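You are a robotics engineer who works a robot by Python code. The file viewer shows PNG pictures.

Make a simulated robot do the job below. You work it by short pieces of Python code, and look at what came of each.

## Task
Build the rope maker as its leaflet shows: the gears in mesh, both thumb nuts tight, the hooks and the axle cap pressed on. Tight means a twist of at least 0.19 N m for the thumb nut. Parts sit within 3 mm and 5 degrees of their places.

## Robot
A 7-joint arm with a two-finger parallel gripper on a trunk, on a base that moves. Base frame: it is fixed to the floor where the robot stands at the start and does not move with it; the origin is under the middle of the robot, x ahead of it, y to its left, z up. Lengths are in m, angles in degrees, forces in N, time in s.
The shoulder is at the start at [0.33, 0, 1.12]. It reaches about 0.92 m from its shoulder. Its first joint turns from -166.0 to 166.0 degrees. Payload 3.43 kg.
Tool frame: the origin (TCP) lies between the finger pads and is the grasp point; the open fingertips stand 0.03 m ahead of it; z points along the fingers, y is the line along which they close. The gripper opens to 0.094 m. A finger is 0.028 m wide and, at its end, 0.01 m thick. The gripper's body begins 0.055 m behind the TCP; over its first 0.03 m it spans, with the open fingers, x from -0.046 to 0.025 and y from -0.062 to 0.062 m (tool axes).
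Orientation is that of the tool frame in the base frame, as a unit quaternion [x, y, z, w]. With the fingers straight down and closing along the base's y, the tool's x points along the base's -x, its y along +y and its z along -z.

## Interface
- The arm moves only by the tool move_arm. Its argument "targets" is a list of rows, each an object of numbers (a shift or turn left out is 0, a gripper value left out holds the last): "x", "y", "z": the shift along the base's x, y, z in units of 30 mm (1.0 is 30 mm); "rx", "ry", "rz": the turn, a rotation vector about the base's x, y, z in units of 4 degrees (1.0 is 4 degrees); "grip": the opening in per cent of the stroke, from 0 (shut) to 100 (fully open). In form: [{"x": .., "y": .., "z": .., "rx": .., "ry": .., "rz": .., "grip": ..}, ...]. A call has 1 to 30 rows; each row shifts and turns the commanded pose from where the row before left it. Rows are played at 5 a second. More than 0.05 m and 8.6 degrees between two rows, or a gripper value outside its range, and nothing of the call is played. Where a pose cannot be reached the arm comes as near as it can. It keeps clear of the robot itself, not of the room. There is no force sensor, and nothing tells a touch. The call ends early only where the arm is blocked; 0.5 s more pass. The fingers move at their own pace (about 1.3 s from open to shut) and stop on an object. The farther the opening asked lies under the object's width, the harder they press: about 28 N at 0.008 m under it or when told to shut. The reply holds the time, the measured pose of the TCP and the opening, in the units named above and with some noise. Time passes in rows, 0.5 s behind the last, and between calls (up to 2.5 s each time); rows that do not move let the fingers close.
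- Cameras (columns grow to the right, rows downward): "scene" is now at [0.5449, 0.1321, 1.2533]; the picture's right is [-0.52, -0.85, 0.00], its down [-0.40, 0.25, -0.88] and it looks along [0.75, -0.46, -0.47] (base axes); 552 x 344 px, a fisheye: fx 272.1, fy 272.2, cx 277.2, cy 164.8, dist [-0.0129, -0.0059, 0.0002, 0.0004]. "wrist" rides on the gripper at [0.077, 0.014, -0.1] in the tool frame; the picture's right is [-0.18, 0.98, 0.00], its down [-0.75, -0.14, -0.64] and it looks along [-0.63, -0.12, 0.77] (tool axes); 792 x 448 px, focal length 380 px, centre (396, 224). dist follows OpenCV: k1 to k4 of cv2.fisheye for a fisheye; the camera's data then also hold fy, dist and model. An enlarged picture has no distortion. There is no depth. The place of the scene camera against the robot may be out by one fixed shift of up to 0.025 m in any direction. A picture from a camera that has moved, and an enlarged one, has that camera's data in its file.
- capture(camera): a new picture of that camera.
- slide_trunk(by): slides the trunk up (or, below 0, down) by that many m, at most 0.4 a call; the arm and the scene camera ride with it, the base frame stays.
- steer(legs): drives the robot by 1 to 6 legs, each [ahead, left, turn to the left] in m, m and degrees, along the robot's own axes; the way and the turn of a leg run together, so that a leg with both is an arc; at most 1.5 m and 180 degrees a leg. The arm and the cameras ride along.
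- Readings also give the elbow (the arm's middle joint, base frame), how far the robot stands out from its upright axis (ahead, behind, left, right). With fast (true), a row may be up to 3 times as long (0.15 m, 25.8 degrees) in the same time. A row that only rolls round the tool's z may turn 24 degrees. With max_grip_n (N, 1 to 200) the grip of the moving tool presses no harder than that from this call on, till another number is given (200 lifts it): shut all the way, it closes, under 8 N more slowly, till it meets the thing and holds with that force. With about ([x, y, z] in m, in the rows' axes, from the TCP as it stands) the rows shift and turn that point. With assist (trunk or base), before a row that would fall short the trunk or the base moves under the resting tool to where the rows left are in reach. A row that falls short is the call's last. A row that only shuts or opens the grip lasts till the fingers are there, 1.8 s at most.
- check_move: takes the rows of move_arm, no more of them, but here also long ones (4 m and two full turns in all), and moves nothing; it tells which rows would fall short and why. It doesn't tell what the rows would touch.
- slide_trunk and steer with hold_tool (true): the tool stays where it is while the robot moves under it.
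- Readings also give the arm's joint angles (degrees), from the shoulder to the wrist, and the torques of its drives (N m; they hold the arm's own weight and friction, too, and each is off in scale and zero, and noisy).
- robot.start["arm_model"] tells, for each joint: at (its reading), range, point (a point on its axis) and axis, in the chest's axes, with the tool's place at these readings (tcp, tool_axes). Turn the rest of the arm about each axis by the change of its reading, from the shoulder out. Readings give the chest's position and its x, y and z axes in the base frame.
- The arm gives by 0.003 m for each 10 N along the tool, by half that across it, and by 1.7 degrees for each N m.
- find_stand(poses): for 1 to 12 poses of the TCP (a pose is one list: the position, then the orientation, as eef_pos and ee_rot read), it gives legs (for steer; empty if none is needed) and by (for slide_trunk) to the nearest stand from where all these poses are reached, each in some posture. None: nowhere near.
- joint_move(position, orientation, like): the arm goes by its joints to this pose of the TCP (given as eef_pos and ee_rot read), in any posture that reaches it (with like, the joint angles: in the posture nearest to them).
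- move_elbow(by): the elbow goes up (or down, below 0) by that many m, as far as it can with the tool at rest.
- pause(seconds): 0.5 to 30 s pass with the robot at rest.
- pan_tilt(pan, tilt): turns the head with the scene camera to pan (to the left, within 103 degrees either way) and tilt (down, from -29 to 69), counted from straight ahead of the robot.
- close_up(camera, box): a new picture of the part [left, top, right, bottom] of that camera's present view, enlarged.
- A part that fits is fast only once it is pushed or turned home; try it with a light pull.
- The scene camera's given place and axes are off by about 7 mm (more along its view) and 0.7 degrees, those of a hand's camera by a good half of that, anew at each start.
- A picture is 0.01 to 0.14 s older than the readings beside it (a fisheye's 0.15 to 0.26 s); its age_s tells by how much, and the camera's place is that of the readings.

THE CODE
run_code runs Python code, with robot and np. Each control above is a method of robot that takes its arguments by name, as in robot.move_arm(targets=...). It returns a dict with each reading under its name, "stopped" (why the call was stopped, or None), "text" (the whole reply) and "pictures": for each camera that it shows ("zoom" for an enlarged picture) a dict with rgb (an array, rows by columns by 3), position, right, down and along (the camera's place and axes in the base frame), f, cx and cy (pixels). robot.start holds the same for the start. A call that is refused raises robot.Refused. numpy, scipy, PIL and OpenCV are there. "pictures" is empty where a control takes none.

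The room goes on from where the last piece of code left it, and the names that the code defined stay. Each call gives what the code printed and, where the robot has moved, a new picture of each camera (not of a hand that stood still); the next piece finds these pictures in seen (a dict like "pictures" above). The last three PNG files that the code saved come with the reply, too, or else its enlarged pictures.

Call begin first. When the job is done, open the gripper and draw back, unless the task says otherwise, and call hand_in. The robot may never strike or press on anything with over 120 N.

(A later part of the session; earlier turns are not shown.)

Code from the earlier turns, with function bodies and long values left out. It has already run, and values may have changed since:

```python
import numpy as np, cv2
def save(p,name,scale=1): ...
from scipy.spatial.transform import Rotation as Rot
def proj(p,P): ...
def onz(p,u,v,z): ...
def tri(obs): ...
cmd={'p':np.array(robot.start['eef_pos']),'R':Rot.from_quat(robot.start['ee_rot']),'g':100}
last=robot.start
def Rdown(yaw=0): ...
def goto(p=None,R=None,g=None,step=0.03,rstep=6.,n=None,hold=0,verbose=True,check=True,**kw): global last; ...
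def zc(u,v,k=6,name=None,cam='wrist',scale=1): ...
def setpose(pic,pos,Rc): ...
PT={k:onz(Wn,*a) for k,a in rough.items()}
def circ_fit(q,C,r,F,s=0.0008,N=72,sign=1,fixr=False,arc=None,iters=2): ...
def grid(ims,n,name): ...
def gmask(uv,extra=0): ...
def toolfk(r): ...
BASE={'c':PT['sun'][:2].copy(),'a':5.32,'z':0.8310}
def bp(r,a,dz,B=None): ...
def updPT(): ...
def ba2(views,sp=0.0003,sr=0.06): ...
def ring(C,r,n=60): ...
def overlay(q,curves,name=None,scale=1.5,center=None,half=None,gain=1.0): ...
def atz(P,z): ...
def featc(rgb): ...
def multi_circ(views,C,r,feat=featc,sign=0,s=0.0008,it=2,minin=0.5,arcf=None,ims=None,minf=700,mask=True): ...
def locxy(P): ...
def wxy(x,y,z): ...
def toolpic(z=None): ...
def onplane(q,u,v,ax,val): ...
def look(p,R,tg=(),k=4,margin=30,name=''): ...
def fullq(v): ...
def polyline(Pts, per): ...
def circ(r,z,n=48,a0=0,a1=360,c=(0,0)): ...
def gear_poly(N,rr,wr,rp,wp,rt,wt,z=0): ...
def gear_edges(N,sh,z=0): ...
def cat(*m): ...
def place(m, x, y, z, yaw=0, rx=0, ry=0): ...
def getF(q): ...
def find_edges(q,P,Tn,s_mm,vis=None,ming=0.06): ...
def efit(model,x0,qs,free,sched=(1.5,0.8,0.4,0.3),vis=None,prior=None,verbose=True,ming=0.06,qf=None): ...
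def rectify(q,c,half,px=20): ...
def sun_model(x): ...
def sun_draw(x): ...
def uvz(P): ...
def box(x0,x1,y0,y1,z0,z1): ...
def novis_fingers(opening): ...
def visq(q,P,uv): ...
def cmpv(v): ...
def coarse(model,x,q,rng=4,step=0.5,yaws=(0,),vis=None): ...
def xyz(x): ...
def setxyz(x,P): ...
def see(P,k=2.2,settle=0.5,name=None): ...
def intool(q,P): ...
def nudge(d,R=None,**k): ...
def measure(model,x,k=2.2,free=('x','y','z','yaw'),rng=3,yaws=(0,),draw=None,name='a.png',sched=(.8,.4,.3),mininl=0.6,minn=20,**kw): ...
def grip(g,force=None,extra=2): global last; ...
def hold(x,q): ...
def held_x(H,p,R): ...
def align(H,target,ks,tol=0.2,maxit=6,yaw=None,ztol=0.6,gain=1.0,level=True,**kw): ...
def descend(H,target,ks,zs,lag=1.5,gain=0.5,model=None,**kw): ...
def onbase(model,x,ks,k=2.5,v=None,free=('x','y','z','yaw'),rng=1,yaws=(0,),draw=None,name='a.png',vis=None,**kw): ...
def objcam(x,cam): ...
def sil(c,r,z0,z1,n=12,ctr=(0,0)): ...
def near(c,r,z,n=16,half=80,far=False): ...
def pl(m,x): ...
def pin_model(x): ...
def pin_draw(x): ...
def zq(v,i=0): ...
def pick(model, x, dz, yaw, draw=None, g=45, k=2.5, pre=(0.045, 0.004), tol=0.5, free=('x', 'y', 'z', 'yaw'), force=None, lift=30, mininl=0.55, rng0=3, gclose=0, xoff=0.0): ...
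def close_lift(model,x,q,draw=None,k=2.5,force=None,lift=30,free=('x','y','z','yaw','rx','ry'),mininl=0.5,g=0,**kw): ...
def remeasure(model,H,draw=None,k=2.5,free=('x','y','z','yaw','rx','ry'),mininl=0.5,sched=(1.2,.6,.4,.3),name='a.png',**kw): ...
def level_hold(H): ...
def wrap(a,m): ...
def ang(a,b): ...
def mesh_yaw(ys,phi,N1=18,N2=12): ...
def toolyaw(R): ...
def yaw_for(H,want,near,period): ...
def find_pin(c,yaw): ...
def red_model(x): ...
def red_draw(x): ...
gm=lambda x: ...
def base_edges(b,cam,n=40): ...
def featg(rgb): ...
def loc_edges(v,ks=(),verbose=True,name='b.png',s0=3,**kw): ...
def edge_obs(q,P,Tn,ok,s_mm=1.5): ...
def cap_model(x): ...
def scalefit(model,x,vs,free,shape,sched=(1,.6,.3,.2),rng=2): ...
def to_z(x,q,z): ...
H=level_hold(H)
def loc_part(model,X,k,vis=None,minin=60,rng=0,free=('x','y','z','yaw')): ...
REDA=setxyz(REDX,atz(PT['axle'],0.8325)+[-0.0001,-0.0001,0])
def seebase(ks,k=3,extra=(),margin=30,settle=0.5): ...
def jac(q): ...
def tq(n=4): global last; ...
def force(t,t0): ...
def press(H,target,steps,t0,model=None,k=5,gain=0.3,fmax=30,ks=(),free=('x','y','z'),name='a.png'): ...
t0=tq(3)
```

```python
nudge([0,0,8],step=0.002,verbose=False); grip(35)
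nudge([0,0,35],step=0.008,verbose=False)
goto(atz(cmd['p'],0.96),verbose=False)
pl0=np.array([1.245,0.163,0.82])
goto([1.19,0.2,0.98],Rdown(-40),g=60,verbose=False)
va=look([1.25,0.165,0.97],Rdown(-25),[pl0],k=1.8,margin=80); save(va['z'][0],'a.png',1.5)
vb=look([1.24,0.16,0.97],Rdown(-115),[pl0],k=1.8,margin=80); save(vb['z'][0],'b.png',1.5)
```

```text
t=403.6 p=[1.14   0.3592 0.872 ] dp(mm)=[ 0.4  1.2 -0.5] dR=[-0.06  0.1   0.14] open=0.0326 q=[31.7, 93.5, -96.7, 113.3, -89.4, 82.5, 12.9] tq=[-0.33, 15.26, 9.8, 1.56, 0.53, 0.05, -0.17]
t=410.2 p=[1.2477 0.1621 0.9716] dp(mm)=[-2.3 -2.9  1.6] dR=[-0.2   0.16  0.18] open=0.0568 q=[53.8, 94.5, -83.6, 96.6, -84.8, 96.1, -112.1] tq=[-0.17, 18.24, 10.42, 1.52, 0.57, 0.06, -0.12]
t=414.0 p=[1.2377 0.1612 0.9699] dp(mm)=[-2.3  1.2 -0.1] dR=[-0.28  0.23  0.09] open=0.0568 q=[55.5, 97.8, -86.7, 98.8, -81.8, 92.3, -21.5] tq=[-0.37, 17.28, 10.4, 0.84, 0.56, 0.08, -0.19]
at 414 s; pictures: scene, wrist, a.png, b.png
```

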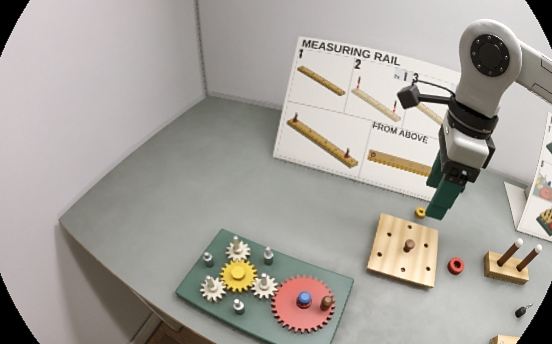

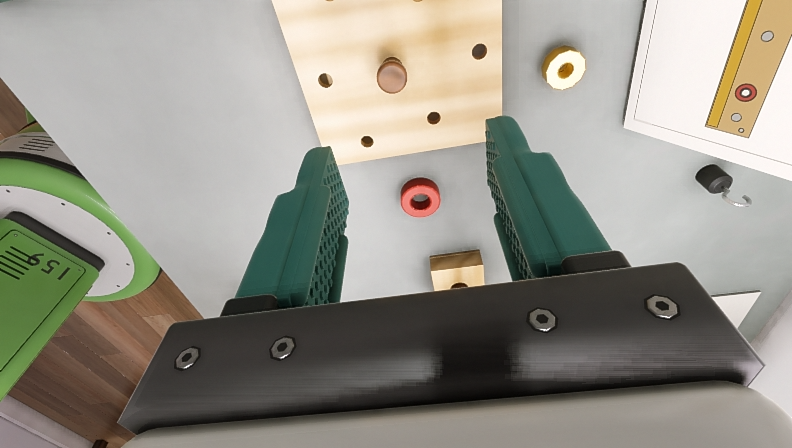

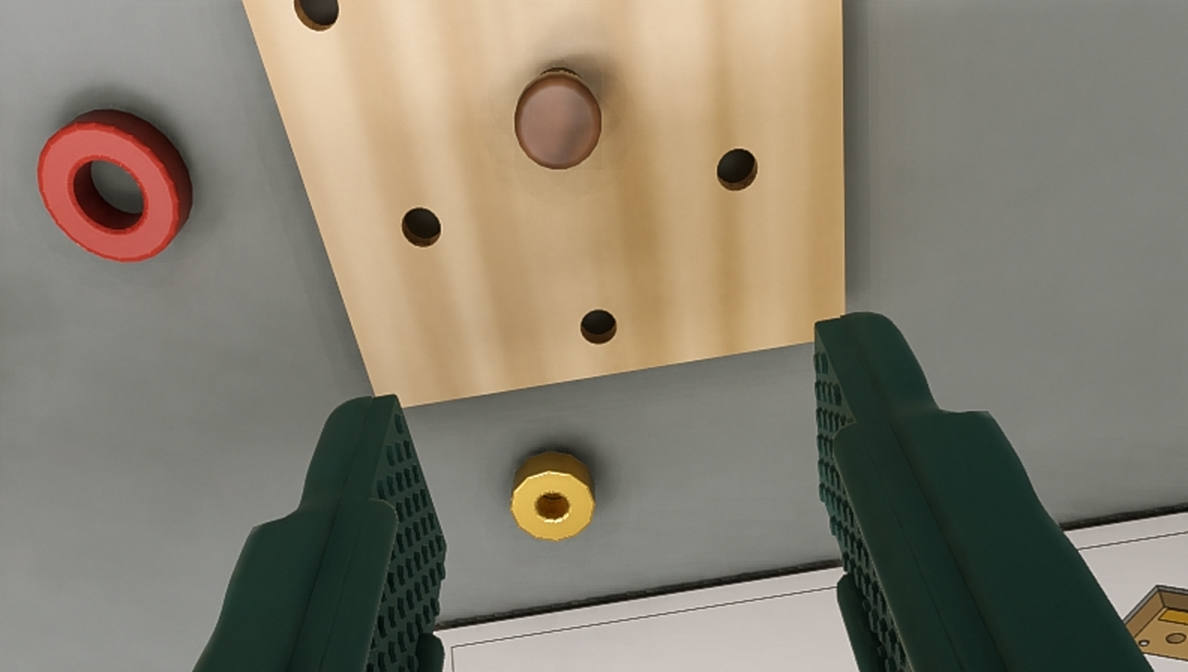

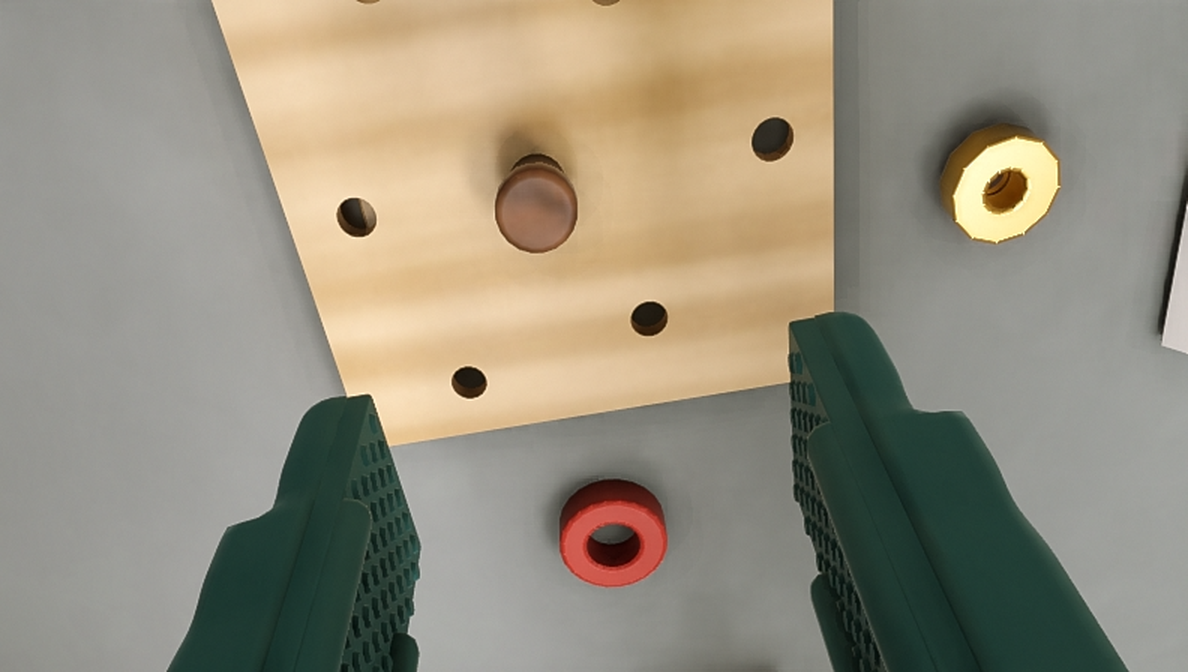

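```python
HOLES=[(45,0),(45,120),(45,240),(56,180),(56,60),(56,300)]
def plate_model(x):
    m=[circ(x['rh'],0,20,c=(r*np.cos(np.radians(a)),r*np.sin(np.radians(a)))) for r,a in HOLES]
    m.append(polyline(np.array([[x['x0'],-x['w'],0],[x['x1'],-x['w'],0],[x['x1'],x['w'],0],[x['x0'],x['w'],0]]),[16]*4))
    return pl(cat(*m),x)
def plate_draw(x): return [plate_model(x)[0],pl(cat(circ(7,0,24),circ(9,x['kz'],24)),x)[0]]
vd=look([1.20,0.18,0.99],Rdown(-25),[pl0],k=1.8,margin=80); save(vd['z'][0],'b.png',1.5)
qa,qb,qd=zq(va),zq(vb),zq(vd)
A=tri([(qa,598/1.5,326/1.5),(qb,773/1.5,139/1.5)]);Bq=tri([(qa,421/1.5,227/1.5),(qb,649/1.5,318/1.5)]);C=tri([(qa,317/1.5,7/1.5),(qb,469/1.5,382/1.5)]); print(A,Bq,C)
print('knob',tri([(qa,558/1.5,120/1.5),(qb,537/1.5,209/1.5)]))
d=A[0]-C[0]; yaw=np.degrees(np.arctan2(d[1],d[0]))-150; print(yaw,np.linalg.norm(d))
c=A[0]+0.056*np.array([np.cos(np.radians(yaw)),np.sin(np.radians(yaw)),0])
x=dict(x=c[0]*1e3,y=c[1]*1e3,z=c[2]*1e3,yaw=yaw%360,rh=4.6,x0=-70,x1=60,w=65,kz=22,rx=0,ry=0)
print(x)
overlay(qd,plate_draw(x),'a.png');
```

```text
t=417.8 p=[1.1987 0.1797 0.9909] dp(mm)=[-1.3 -0.3  0.9] dR=[ 0.22 -0.05  0.18] open=0.0568 q=[56.5, 95.7, -80.2, 106.7, -81.6, 97.5, -104.1] tq=[-0.3, 16.31, 9.97, 0.79, 0.6, 0.08, -0.13]
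(array([1.2799, 0.1399, 0.8156]), [0.6, 0.6]) (array([1.2327, 0.119 , 0.8162]), [0.41, 0.41]) (array([1.183 , 0.1322, 0.8172]), [0.32, 0.32])
knob (array([1.2288, 0.164 , 0.8335]), [0.66, 0.66])
-145.4443364433633 0.09720131779620104
{'x': np.float64(1233.7505280989756), 'y': np.float64(108.15457546175502), 'z': np.float64(815.6424092914957), 'yaw': np.float64(214.5556635566367), 'rh': 4.6, 'x0': -70, 'x1': 60, 'w': 65, 'kz': 22, 'rx': 0, 'ry': 0}
at 418 s; pictures: scene, wrist, b.png, a.png
```

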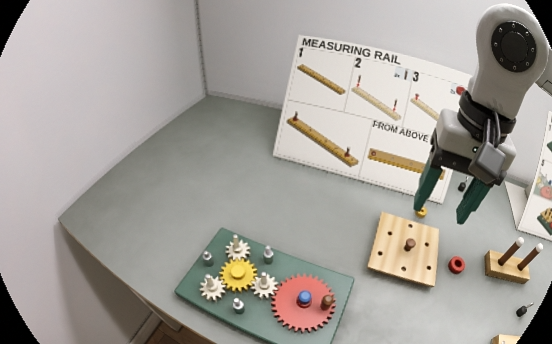

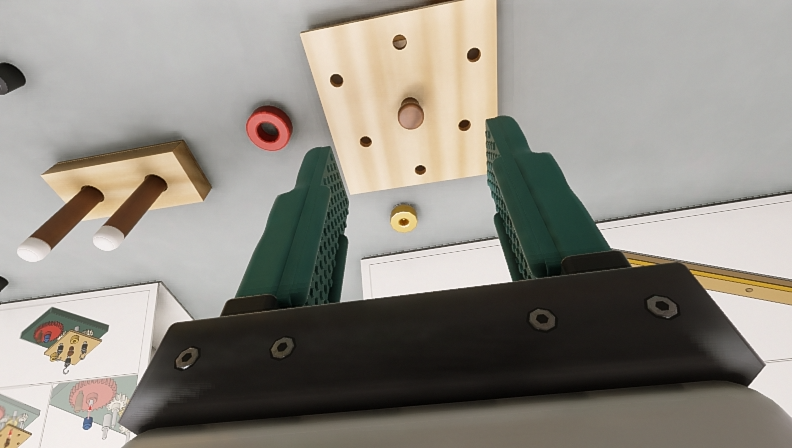

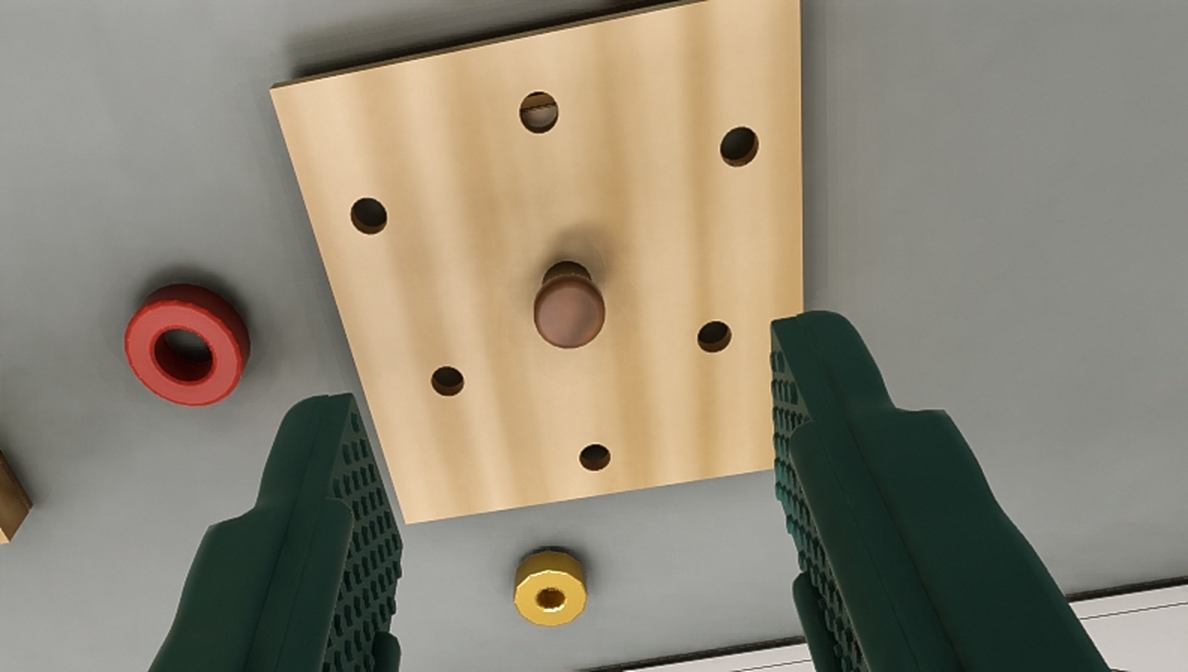

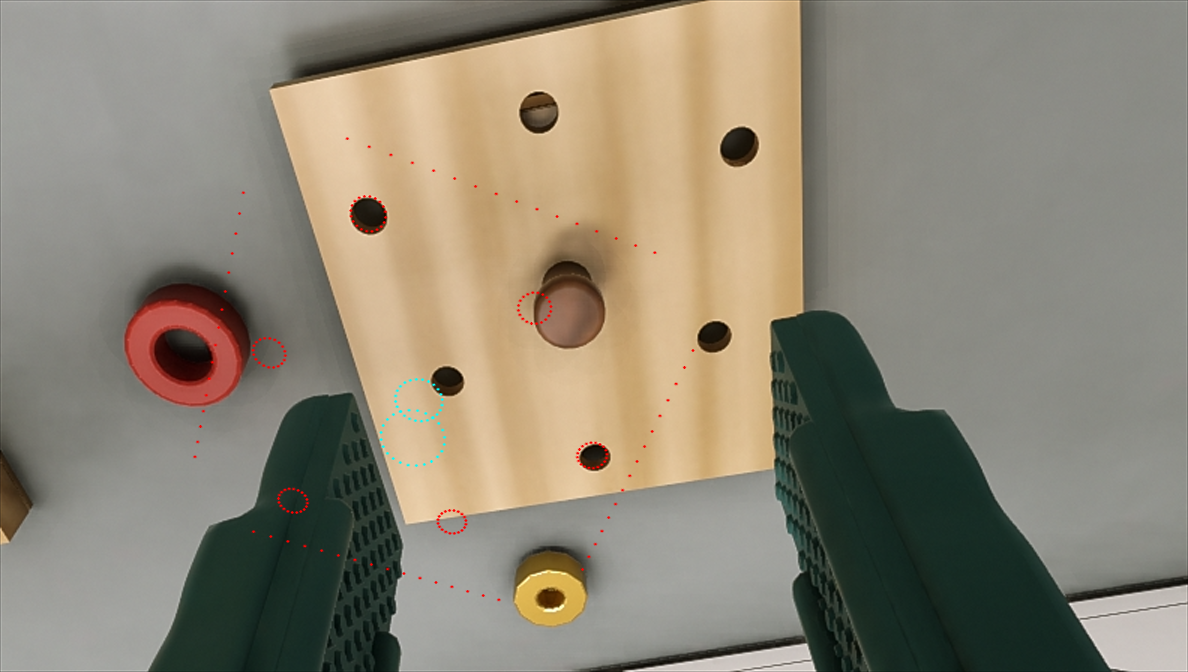

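```python
yaw=154.56; c=A[0]+0.056*np.array([np.cos(np.radians(yaw)),np.sin(np.radians(yaw)),0])
x.update(x=c[0]*1e3,y=c[1]*1e3,z=816.3,yaw=yaw,rh=4.9)
for uv in ((271,88),(406,523),(803,200),(600,495)):
    print(Rot.from_euler('z',-yaw,degrees=True).apply(onz(qd,uv[0]/1.5,uv[1]/1.5,0.8163)-c)*1e3)
xx=efit(plate_model,x,[qd],['x','y','yaw','z','rh','x0','x1','w'],vis=visq,sched=(5,3,1.5,.8,.4))
print(xx)
overlay(qd,plate_draw(xx),'a.png');
for q in (qa,qb): efit(plate_model,xx,[q],['x','y','yaw','z','rx','ry'],vis=visq,sched=(2,1,.5,.4))
for k in ('F',):
    for r,a in HOLES:
        P=pl(circ(0,0,1,c=(r*np.cos(np.radians(a)),r*np.sin(np.radians(a)))),xx)[0][0]
        res=circ_fit(qd,P,xx['rh']/1e3,np.sqrt(qd['rgb'][...,0].astype(np.float32)),sign=-1,s=0.001); print(r,a,(res['C']-P)*1e3,res['r']*1e3,res['inl'])
```

```text
[61.862  63.5439  0.6576]
[-70.3491  63.2167   0.6576]
[ 11.9638 -64.865    0.6576]
[-70.5544  -0.5281   0.6576]
{'x': 1229.35, 'y': 164.5, 'yaw': 154.87, 'z': 817.42, 'rh': 4.72, 'x0': -70.01, 'x1': 62.01, 'w': 64.0} sd [0.02 0.02 0.01 0.07 0.01 0.04 0.02 0.02] n 177 inl 174 med 0.023
{'x': 1229.3471221930247, 'y': 164.49984307453445, 'z': 817.4197977529158, 'yaw': 154.86931419683145, 'rh': 4.718705982794992, 'x0': -70.01069083447568, 'x1': 62.012641618065054, 'w': 63.99812512713282, 'kz': 22, 'rx': 0, 'ry': 0, '_n': 177, '_inl': 174, '_med': 0.023170807157179688}
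{'x': 1228.62, 'y': 164.65, 'yaw': 154.9, 'z': 817.55, 'rx': 0.05, 'ry': 0.13} sd [0.03 0.03 0.03 0.07 0.09 0.08] n 111 inl 109 med 0.022
{'x': 1229.18, 'y': 163.83, 'yaw': 154.79, 'z': 817.81, 'rx': -0.07, 'ry': 0.0} sd [0.02 0.03 0.03 0.05 0.06 0.08] n 126 inl 123 med 0.018
45 0 [-0.0289  0.0001  0.    ] 4.790655315132296 1.0
45 120 [ 0.0349 -0.0039  0.    ] 4.714339387018715 1.0
45 240 [ 0.0202 -0.0073  0.    ] 4.754320688211579 0.9166666666666666
56 180 [ 0.1034 -0.0103  0.    ] 4.70353706664529 0.875
56 60 [0.0271 0.0239 0.    ] 4.749809497650128 1.0
56 300 [-0.004  -0.0361  0.    ] 4.762244954370128 0.9027777777777778
at 418 s; pictures: a.png
```

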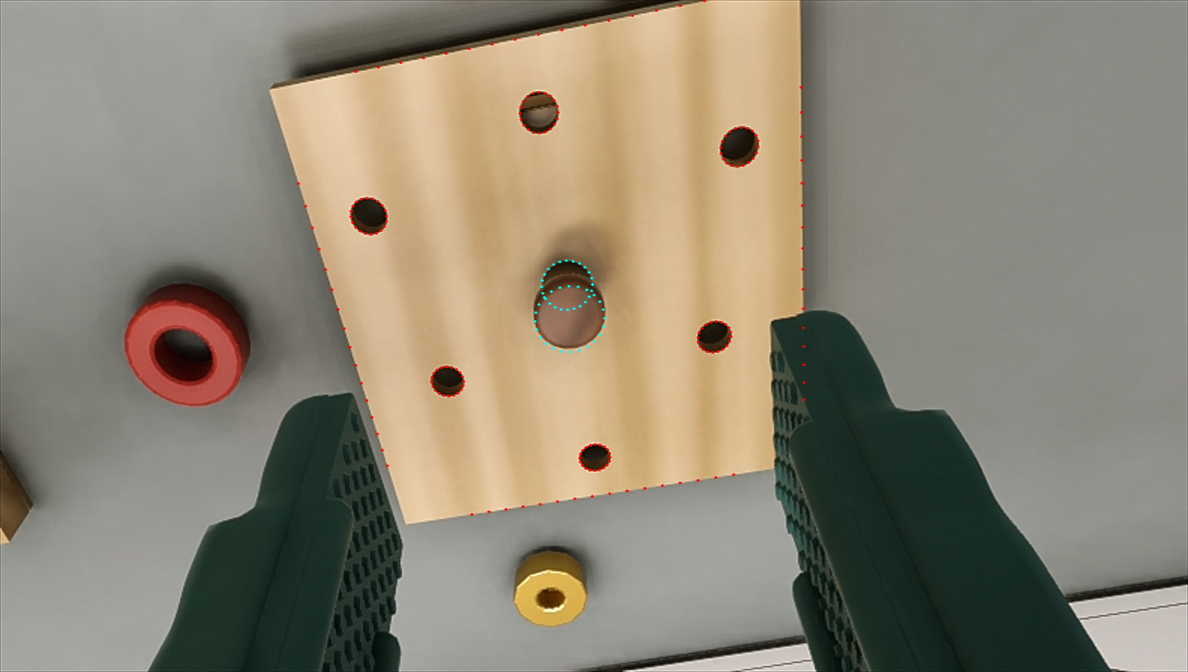

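```python
x=dict(xx); x.update(x0=-70,x1=62,w=64,rh=4.73,kz=19); PLATE=dict(x)
goto(atz(xyz(x),0.95),Rdown(-115.3),g=38,verbose=False)
x,q=pick(plate_model,x,0.035,-115.3,draw=plate_draw,g=38,k=1.3,pre=(0.05,0.01),mininl=0.5)
z=zc(410,180,4,'b.png')
```

```text
{'x': 1229.05, 'y': 164.34, 'z': 819.04, 'yaw': 154.95} sd [0.01 0.01 0.03 0.01] n 125 inl 120 med 0.034
in tool [ 0.68  2.72 85.46] open 0.0358 nvis 155
{'x': 1229.24, 'y': 163.89, 'z': 819.54, 'yaw': 154.81} sd [0.01 0.02 0.02 0.01] n 128 inl 112 med 0.036
in tool [-0.67 -0.91 44.23] open 0.0358 nvis 144
{'x': 1229.08, 'y': 164.67, 'z': 819.29, 'yaw': 154.91} sd [0.01 0.02 0.02 0.01] n 121 inl 102 med 0.032
in tool [-0.3   0.16 35.28] open 0.0358 nvis 139
at 426 s; pictures: scene, wrist, a.png, b.png
```

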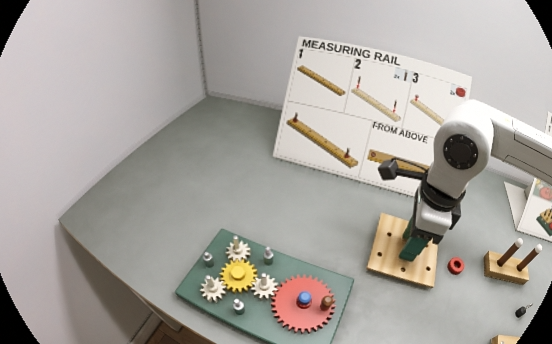

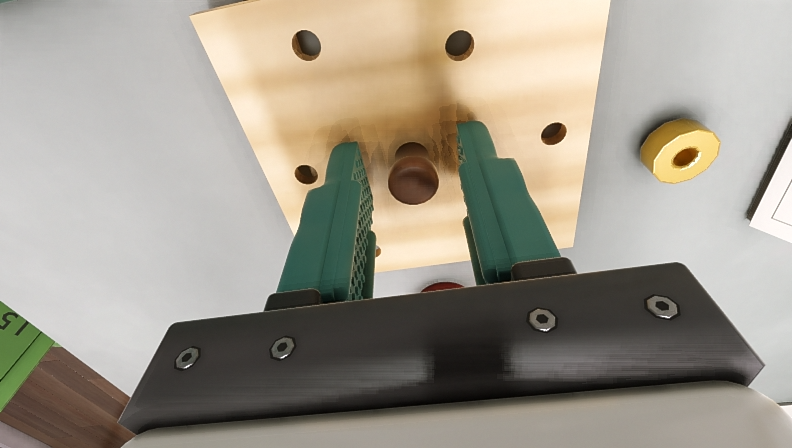

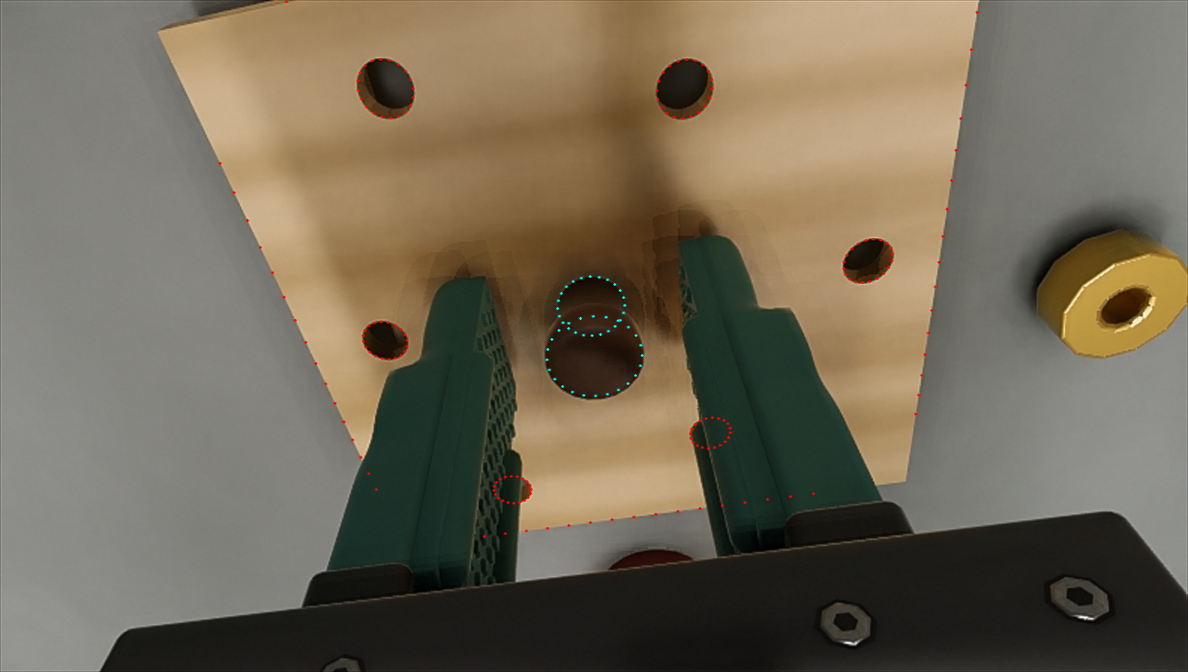

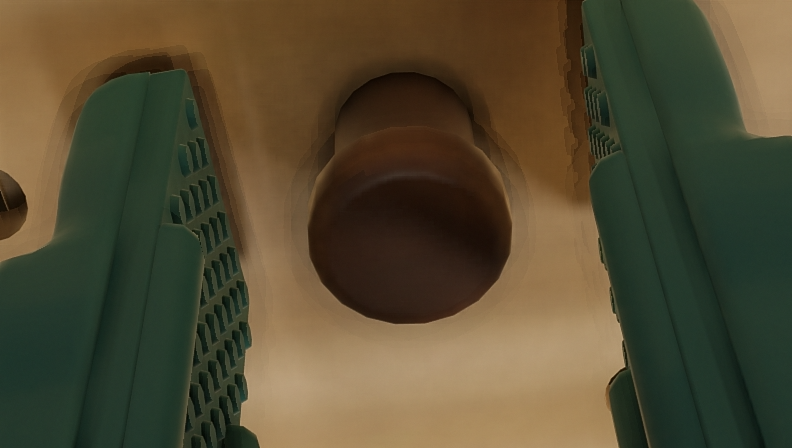

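```python
H=close_lift(plate_model,x,q,plate_draw,k=1.3,lift=40)
robot.pause(seconds=3)
H=remeasure(plate_model,H,plate_draw,k=1.3)
```

```text
t=427.4 p=[1.2288 0.1639 0.8533] dp(mm)=[-2.2  0.4  0.6] dR=[-0.16  0.04  0.14] open=0.0174 q=[55.7, 88.5, -96.1, 101.3, -92.8, 84.4, -19.1] tq=[-0.35, 17.26, 10.28, 2.2, 0.63, 0.08, -0.15]
{'x': 1229.24, 'y': 164.04, 'z': 858.49, 'yaw': 154.93, 'rx': -0.11, 'ry': 0.06} sd [0.02 0.02 0.02 0.02 0.04 0.04] n 117 inl 82 med 0.047
held at [-0.2855  0.0221 34.921 ] axis in tool [ 0.0003  0.0007 -1.    ] nvis 134 open 0.0174
{'x': 1229.26, 'y': 164.02, 'z': 858.49, 'yaw': 154.94, 'rx': -0.11, 'ry': 0.06} sd [0.02 0.02 0.02 0.02 0.04 0.03] n 116 inl 86 med 0.049
held at [-0.2951  0.047  34.9215] axis in tool [ 0.0003  0.0008 -1.    ] nvis 134 open 0.0174
at 434 s; pictures: scene, wrist, a.png
```

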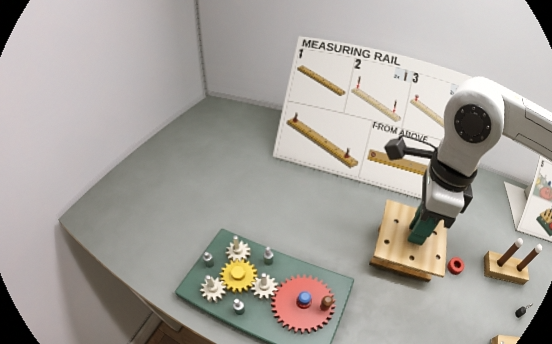

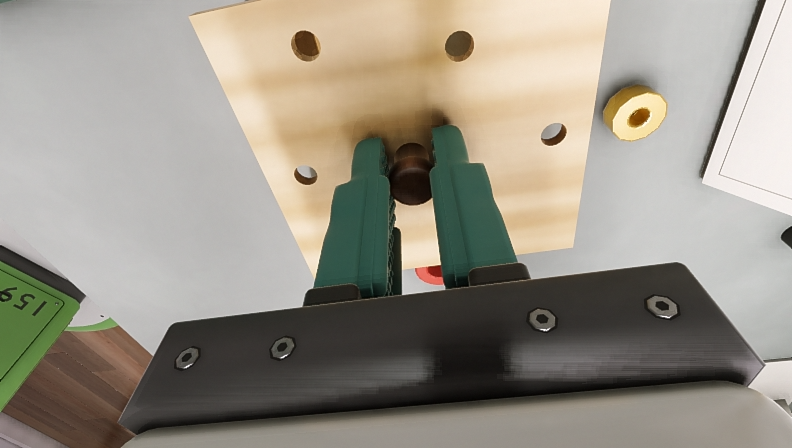

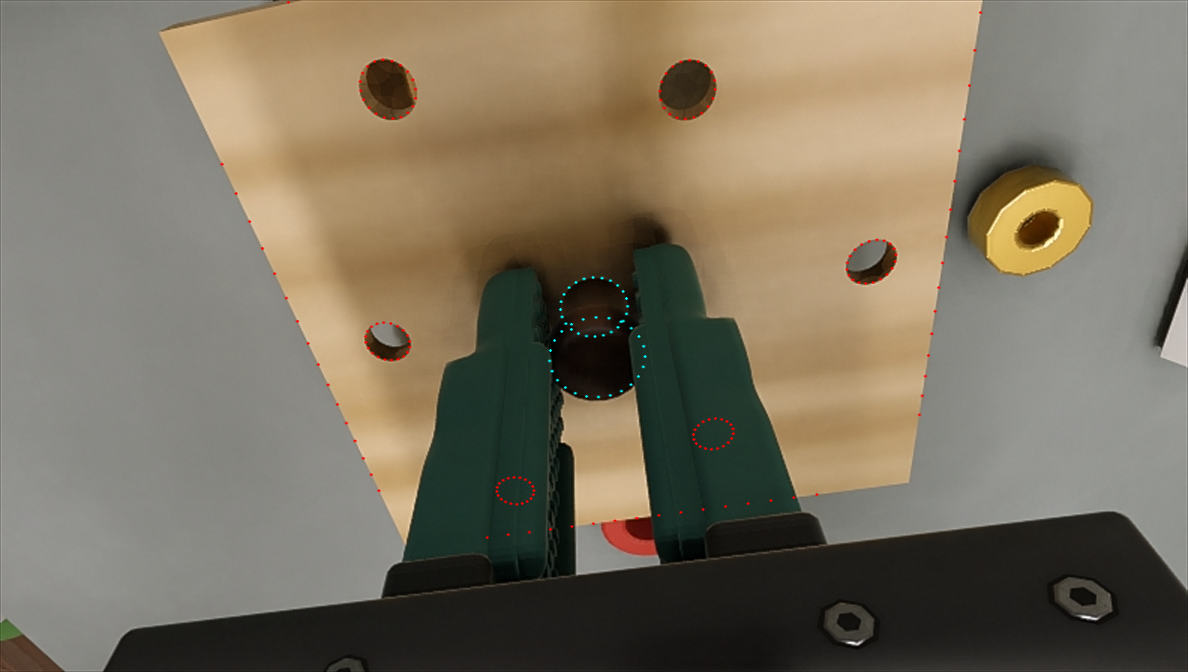

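```python
want=BASE['a']+240; ty=yaw_for(H,want,-25,360); print(want,ty)
goto(atz(cmd['p'],0.975),verbose=False)
goto([1.21,0.30,0.975],Rdown(-60),verbose=False)
goto(atz(PT['sun'],0.975),Rdown(ty),verbose=False)
goto(atz(PT['sun'],0.93),step=0.01)
H=remeasure(plate_model,H,plate_draw,k=1.3)
def plate_occl(xp):
    def f(q,P):
        o=q['position']; t=(xp['z']*1e-3-0.003-o[2])/(P[:,2]-o[2]); X=o+(P-o)*t[:,None]
        L=Rot.from_euler('z',-xp['yaw'],degrees=True).apply(X-xyz(xp))*1e3
        return (t<1)&(L[:,0]>-73)&(L[:,0]<65)&(abs(L[:,1])<67)
    return f
def vis_heldplate(q,P,uv): return visq(q,P,uv)&~plate_occl(held_x(H,*q['tool']))(q,P)
localize=loc_part(red_model,REDA,2,vis=vis_heldplate,minin=40)
v=seebase([]); p,R=localize(v); xh=held_x(H,p,R); print((xyz(xh)-PT['sun'])*1e3,xh['yaw'])
try:
    v=seebase(['c1','c2']); p1,R1=loc_edges(v,name='c.png'); print((p1-p)*1e3)
except RuntimeError as e: print(e)
```

```text
245.19387063856993 -24.906307374595144
t=440.0 p=[1.1822 0.4604 0.9309] dp(mm)=[-2.2  1.5  0.9] dR=[-0.2   0.16  0.08] open=0.0174 q=[15.8, 94.1, -89.6, 95.1, -85.9, 90.2, -76.0] tq=[0.03, 17.74, 10.48, 1.66, 0.56, 0.02, -0.14]
{'x': 1182.72, 'y': 459.38, 'z': 896.68, 'yaw': -114.82, 'rx': -0.29, 'ry': 0.09} sd [0.02 0.01 0.02 0.01 0.03 0.04] n 117 inl 89 med 0.035
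held at [-0.2868  0.0603 34.9317] axis in tool [-0.0002  0.0025 -1.    ] nvis 134 open 0.0174
{'x': 1139.3, 'y': 360.36, 'z': 833.45, 'yaw': 19.83} sd [0.01 0.04 0.05 0.01] n 214 inl 187 med 0.028
shift [-0.3303  0.3617 -0.9484] dyaw -0.05619677563319314
[-1.9896  0.8933 64.6758] -114.81861962062094
edges [ 0 47  0  6] med 0.024 tool-fk [-0.59  1.03 -0.01] rot [0.   0.   0.04]
[-0.2638  0.6697  0.9377]
at 442 s; pictures: scene, wrist, a.png, b.png, c.png
```

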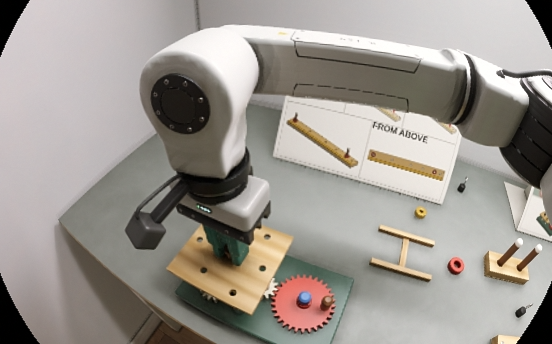

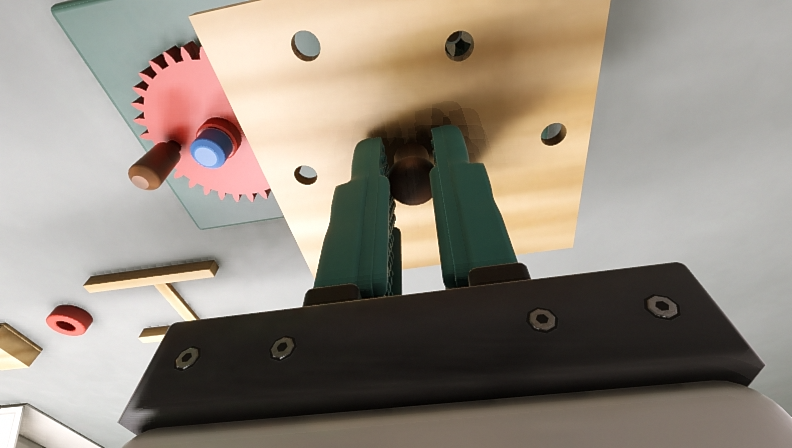

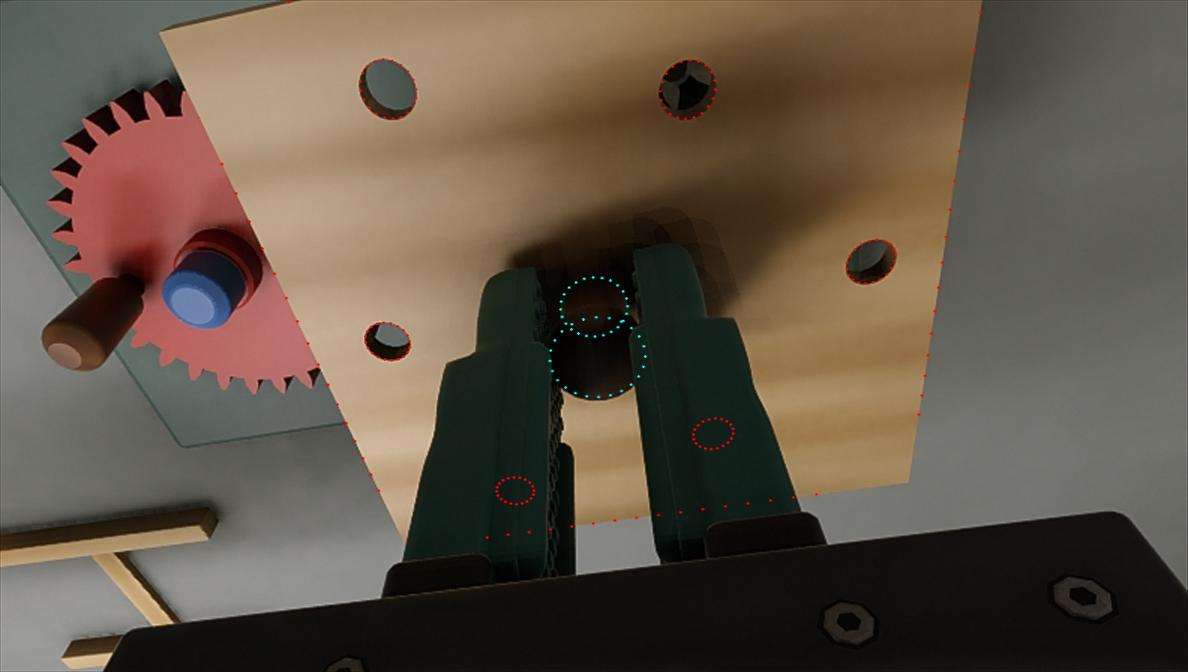

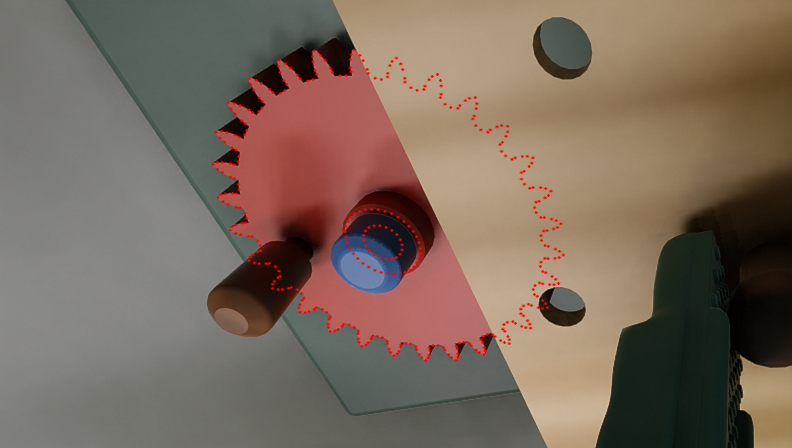

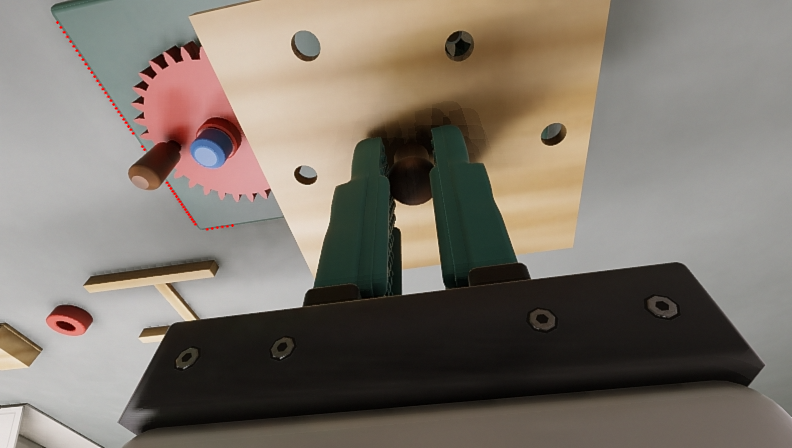

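```python
want=wrap(BASE['a']+240,360)
v,p,R,xh=align(H,atz(PT['sun'],0.8808),[],tol=0.45,gain=0.85,maxit=6,ztol=1.0,yaw=want)
ims=[]
for k,zt in (('pN',0.8711),('postN',0.8614),('pR',0.8711)):
    P=atz(PT[k],zt); uv=proj(zq(v,None),atz(P,0.878)); z=setpose(zc(*uv,6),v['pos'],v['Rc'])
    ims.append(overlay(z,[ring(P,0.004,30),plate_model(xh)[0]],scale=1.5,center=atz(P,0.878),half=150,gain=1.5))
grid(ims,3,'a.png')
```

```text
err [  1.98  -0.91 -14.94] tilt -0.29 0.09 yaw -114.82 cmd-act [ 2.26 -1.08 -0.67] 0
err [ 0.53  0.04 -2.61] tilt -0.31 0.08 yaw -114.77 cmd-act [ 2.5  -0.92 -1.05] 0
err [-0.76  0.94 -1.1 ] tilt -0.27 0.18 yaw -114.78 cmd-act [ 1.6   0.05 -1.75] 0
err [ 0.02 -0.1  -0.48] tilt -0.27 0.19 yaw -114.78 cmd-act [ 1.73 -0.19 -2.07] 0
at 445 s; pictures: scene, wrist, b.png, a.png
```

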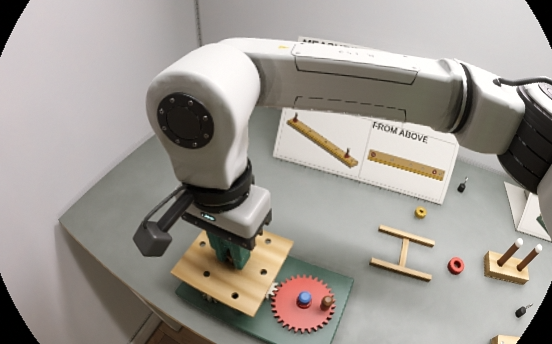

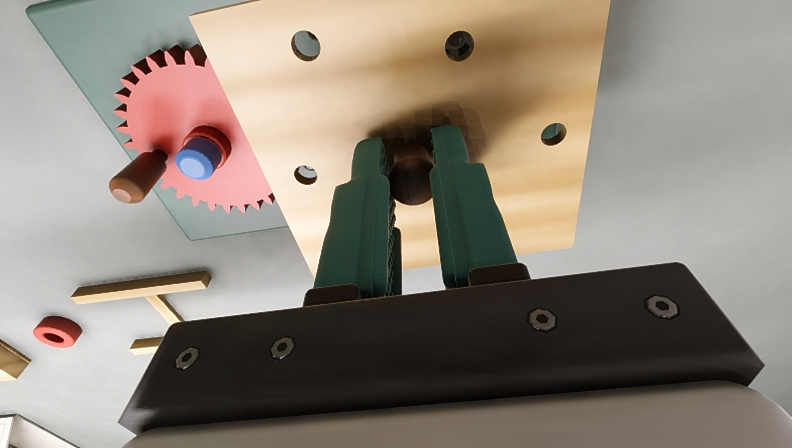

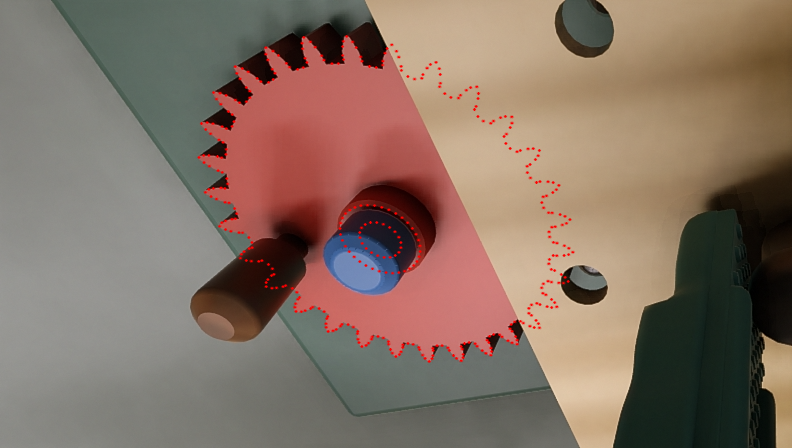

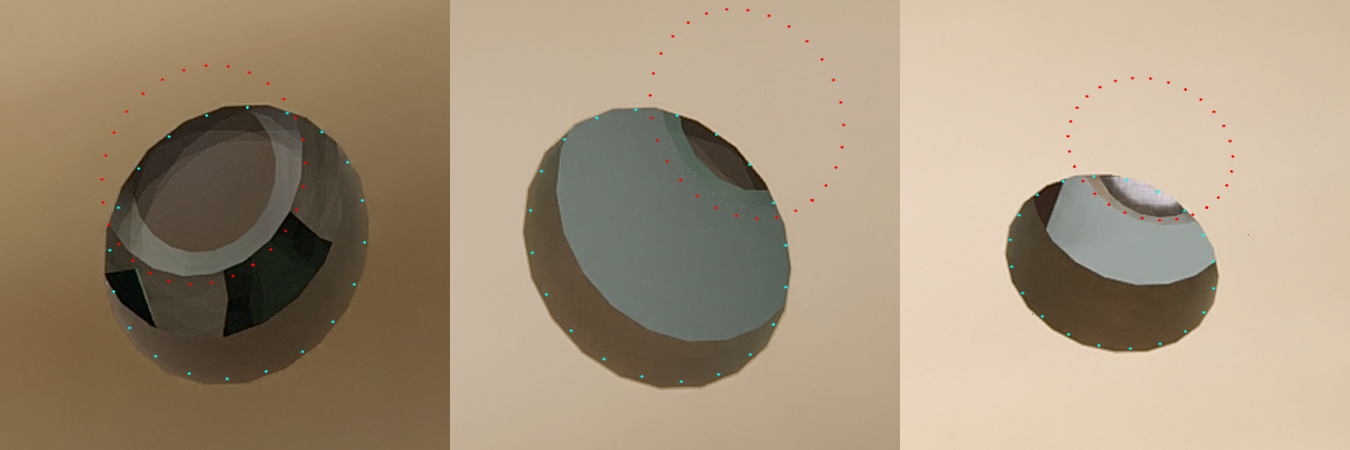

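```python
def press(H,target,steps,t0,model=None,k=5,gain=0.3,fmax=30,ks=(),free=('x','y','z'),name='a.png',lat=99):
    v=seebase(ks); p,R=localize(v,ks,verbose=False,name=None); xh=held_x(H,p,R)
    for dz in steps:
        e=(np.array(target)-xyz(xh))*1e3
        nudge([e[0]*gain,e[1]*gain,-dz],step=0.001,verbose=False)
        v=seebase(ks); p,R=localize(v,ks,verbose=False,name=None); xh=held_x(H,p,R); F=force(last['joint torques'],t0); s=''; bad=False
        if model is not None:
            uv=proj(zq(v,None),xyz(xh)); v['z'].append(zc(uv[0],uv[1],k)); q=zq(v,-1)
            xm=efit(model,xh,[q],list(free),vis=visq,sched=(1.5,.7,.3),verbose=False); sl=R.inv().apply(xyz(xm)-xyz(xh))*1e3
            s=' slip %s inl %d'%(np.round(sl,2),xm['_inl'])
            if 'rx' in free:
                s+=' tilt %.2f %.2f yaw %.2f'%(xm['rx'],xm['ry'],xm['yaw']); bad=np.hypot(xm['rx'],xm['ry'])>1.5
            if name: overlay(q,[model(xh)[0]],name,scale=1.2)
        print('z %.2f xy %s cmd-act %s F %s'%(xh['z'],np.round((np.array(target)-xyz(xh))[:2]*1e3,2),np.round((cmd['p']-p)*1e3,2),np.round(F,1))+s)
        if abs(F[2])>fmax or bad or np.hypot(*F[:2])>lat: break
    return v,p,R,xh
t0=tq(3)
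F6=('x','y','z','yaw','rx','ry')
v,p,R,xh=press(H,PT['sun'],[2.5,2.5,2.5,3,3,3,3,3,3],t0,plate_model,k=1.3,fmax=5,free=F6,gain=0.3)
```

```text
z 878.44 xy [ 0.61 -0.16] cmd-act [ 2.37 -0.28 -1.73] F [ 0.  -0.   0.3] slip [-0.04 -0.03  0.01] inl 96 tilt -0.20 0.09 yaw -114.78
z 874.88 xy [ 0.16 -0.24] cmd-act [ 2.08 -0.45 -0.67] F [-0.   0.   0.1] slip [-0.05 -0.02  0.01] inl 93 tilt -0.28 0.13 yaw -114.79
z 872.88 xy [ 0.7  -0.26] cmd-act [ 2.74 -0.49 -1.17] F [-0.2  0.1  0.1] slip [-0.07  0.01  0.02] inl 94 tilt -0.23 0.06 yaw -114.80
z 869.32 xy [-0.06 -0.48] cmd-act [ 2.1  -0.81 -0.61] F [-0.2  0.  -0.1] slip [-0.02 -0.01 -0.02] inl 85 tilt -0.26 0.15 yaw -114.81
z 867.12 xy [-0.35 -0.72] cmd-act [ 1.79 -1.18 -1.41] F [-0.1  0.1  0.1] slip [-0.   -0.05 -0.01] inl 83 tilt -0.17 0.14 yaw -114.68
z 863.73 xy [0.85 0.25] cmd-act [ 2.92 -0.43 -1.01] F [-0.1  0.1 -0. ] slip [ 0.02 -0.09 -0.  ] inl 84 tilt -0.10 0.01 yaw -114.75
z 860.54 xy [-0.24  0.1 ] cmd-act [ 2.07 -0.55 -0.82] F [-0.  -0.1  0.3] slip [ 0.03 -0.08 -0.  ] inl 80 tilt -0.22 0.01 yaw -114.76
z 856.77 xy [-0.65  0.4 ] cmd-act [ 1.58 -0.2  -0.06] F [ 0.1 -0.1  0.4] slip [ 0.1  -0.06 -0.01] inl 68 tilt -0.20 0.05 yaw -114.77
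z 853.68 xy [-0.89  0.11] cmd-act [ 1.14 -0.35  0.03] F [ 0.2 -0.1  0.1] slip [ 0.13 -0.09 -0.01] inl 71 tilt -0.14 0.04 yaw -114.76
at 461 s; pictures: scene, wrist, a.png
```

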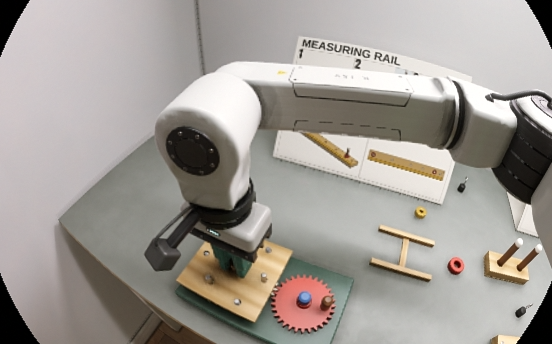

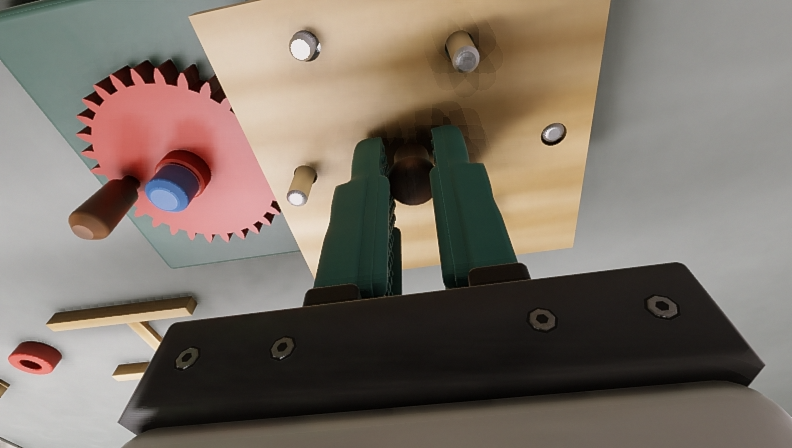

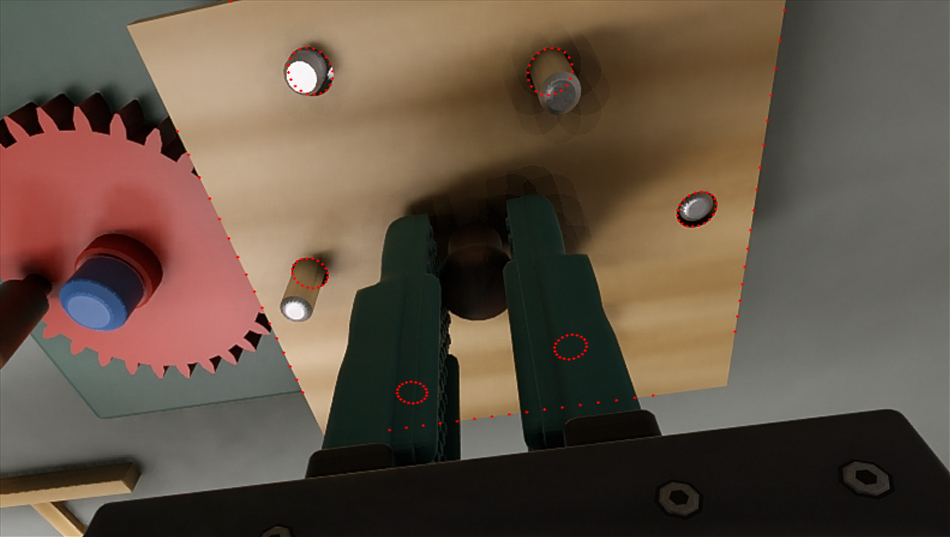

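```python
v,p,R,xh=press(H,PT['sun'],[1.5,1,1,1,1,1],t0,plate_model,k=1.3,fmax=3.5,free=F6,gain=0.3)
```

```text
z 851.82 xy [-0.65  0.54] cmd-act [1.09 0.12 0.39] F [-0.1 -0.   0.3] slip [ 0.04 -0.16 -0.03] inl 63 tilt 0.02 0.13 yaw -114.69
z 850.39 xy [-0.67  0.28] cmd-act [ 0.86 -0.03  0.82] F [ 0.3 -0.2  0.1] slip [ 0.1  -0.12 -0.04] inl 64 tilt -0.15 0.16 yaw -114.61
z 850.34 xy [-0.27  0.29] cmd-act [ 1.2   0.16 -0.13] F [-0.9 -0.1 -1.4] slip [ 0.06 -0.09 -0.02] inl 66 tilt -0.02 -0.08 yaw -114.79
z 850.18 xy [0.43 0.19] cmd-act [ 1.81  0.14 -0.97] F [-1.1 -0.1 -1.9] slip [ 0.01 -0.09 -0.03] inl 66 tilt 0.02 -0.14 yaw -114.79
z 850.23 xy [0.39 0.17] cmd-act [ 1.84  0.19 -2.02] F [-0.3  0.5 -4.2] slip [ 0.01 -0.06 -0.04] inl 69 tilt 0.02 -0.08 yaw -114.81
at 467 s; pictures: scene, wrist, a.png
```

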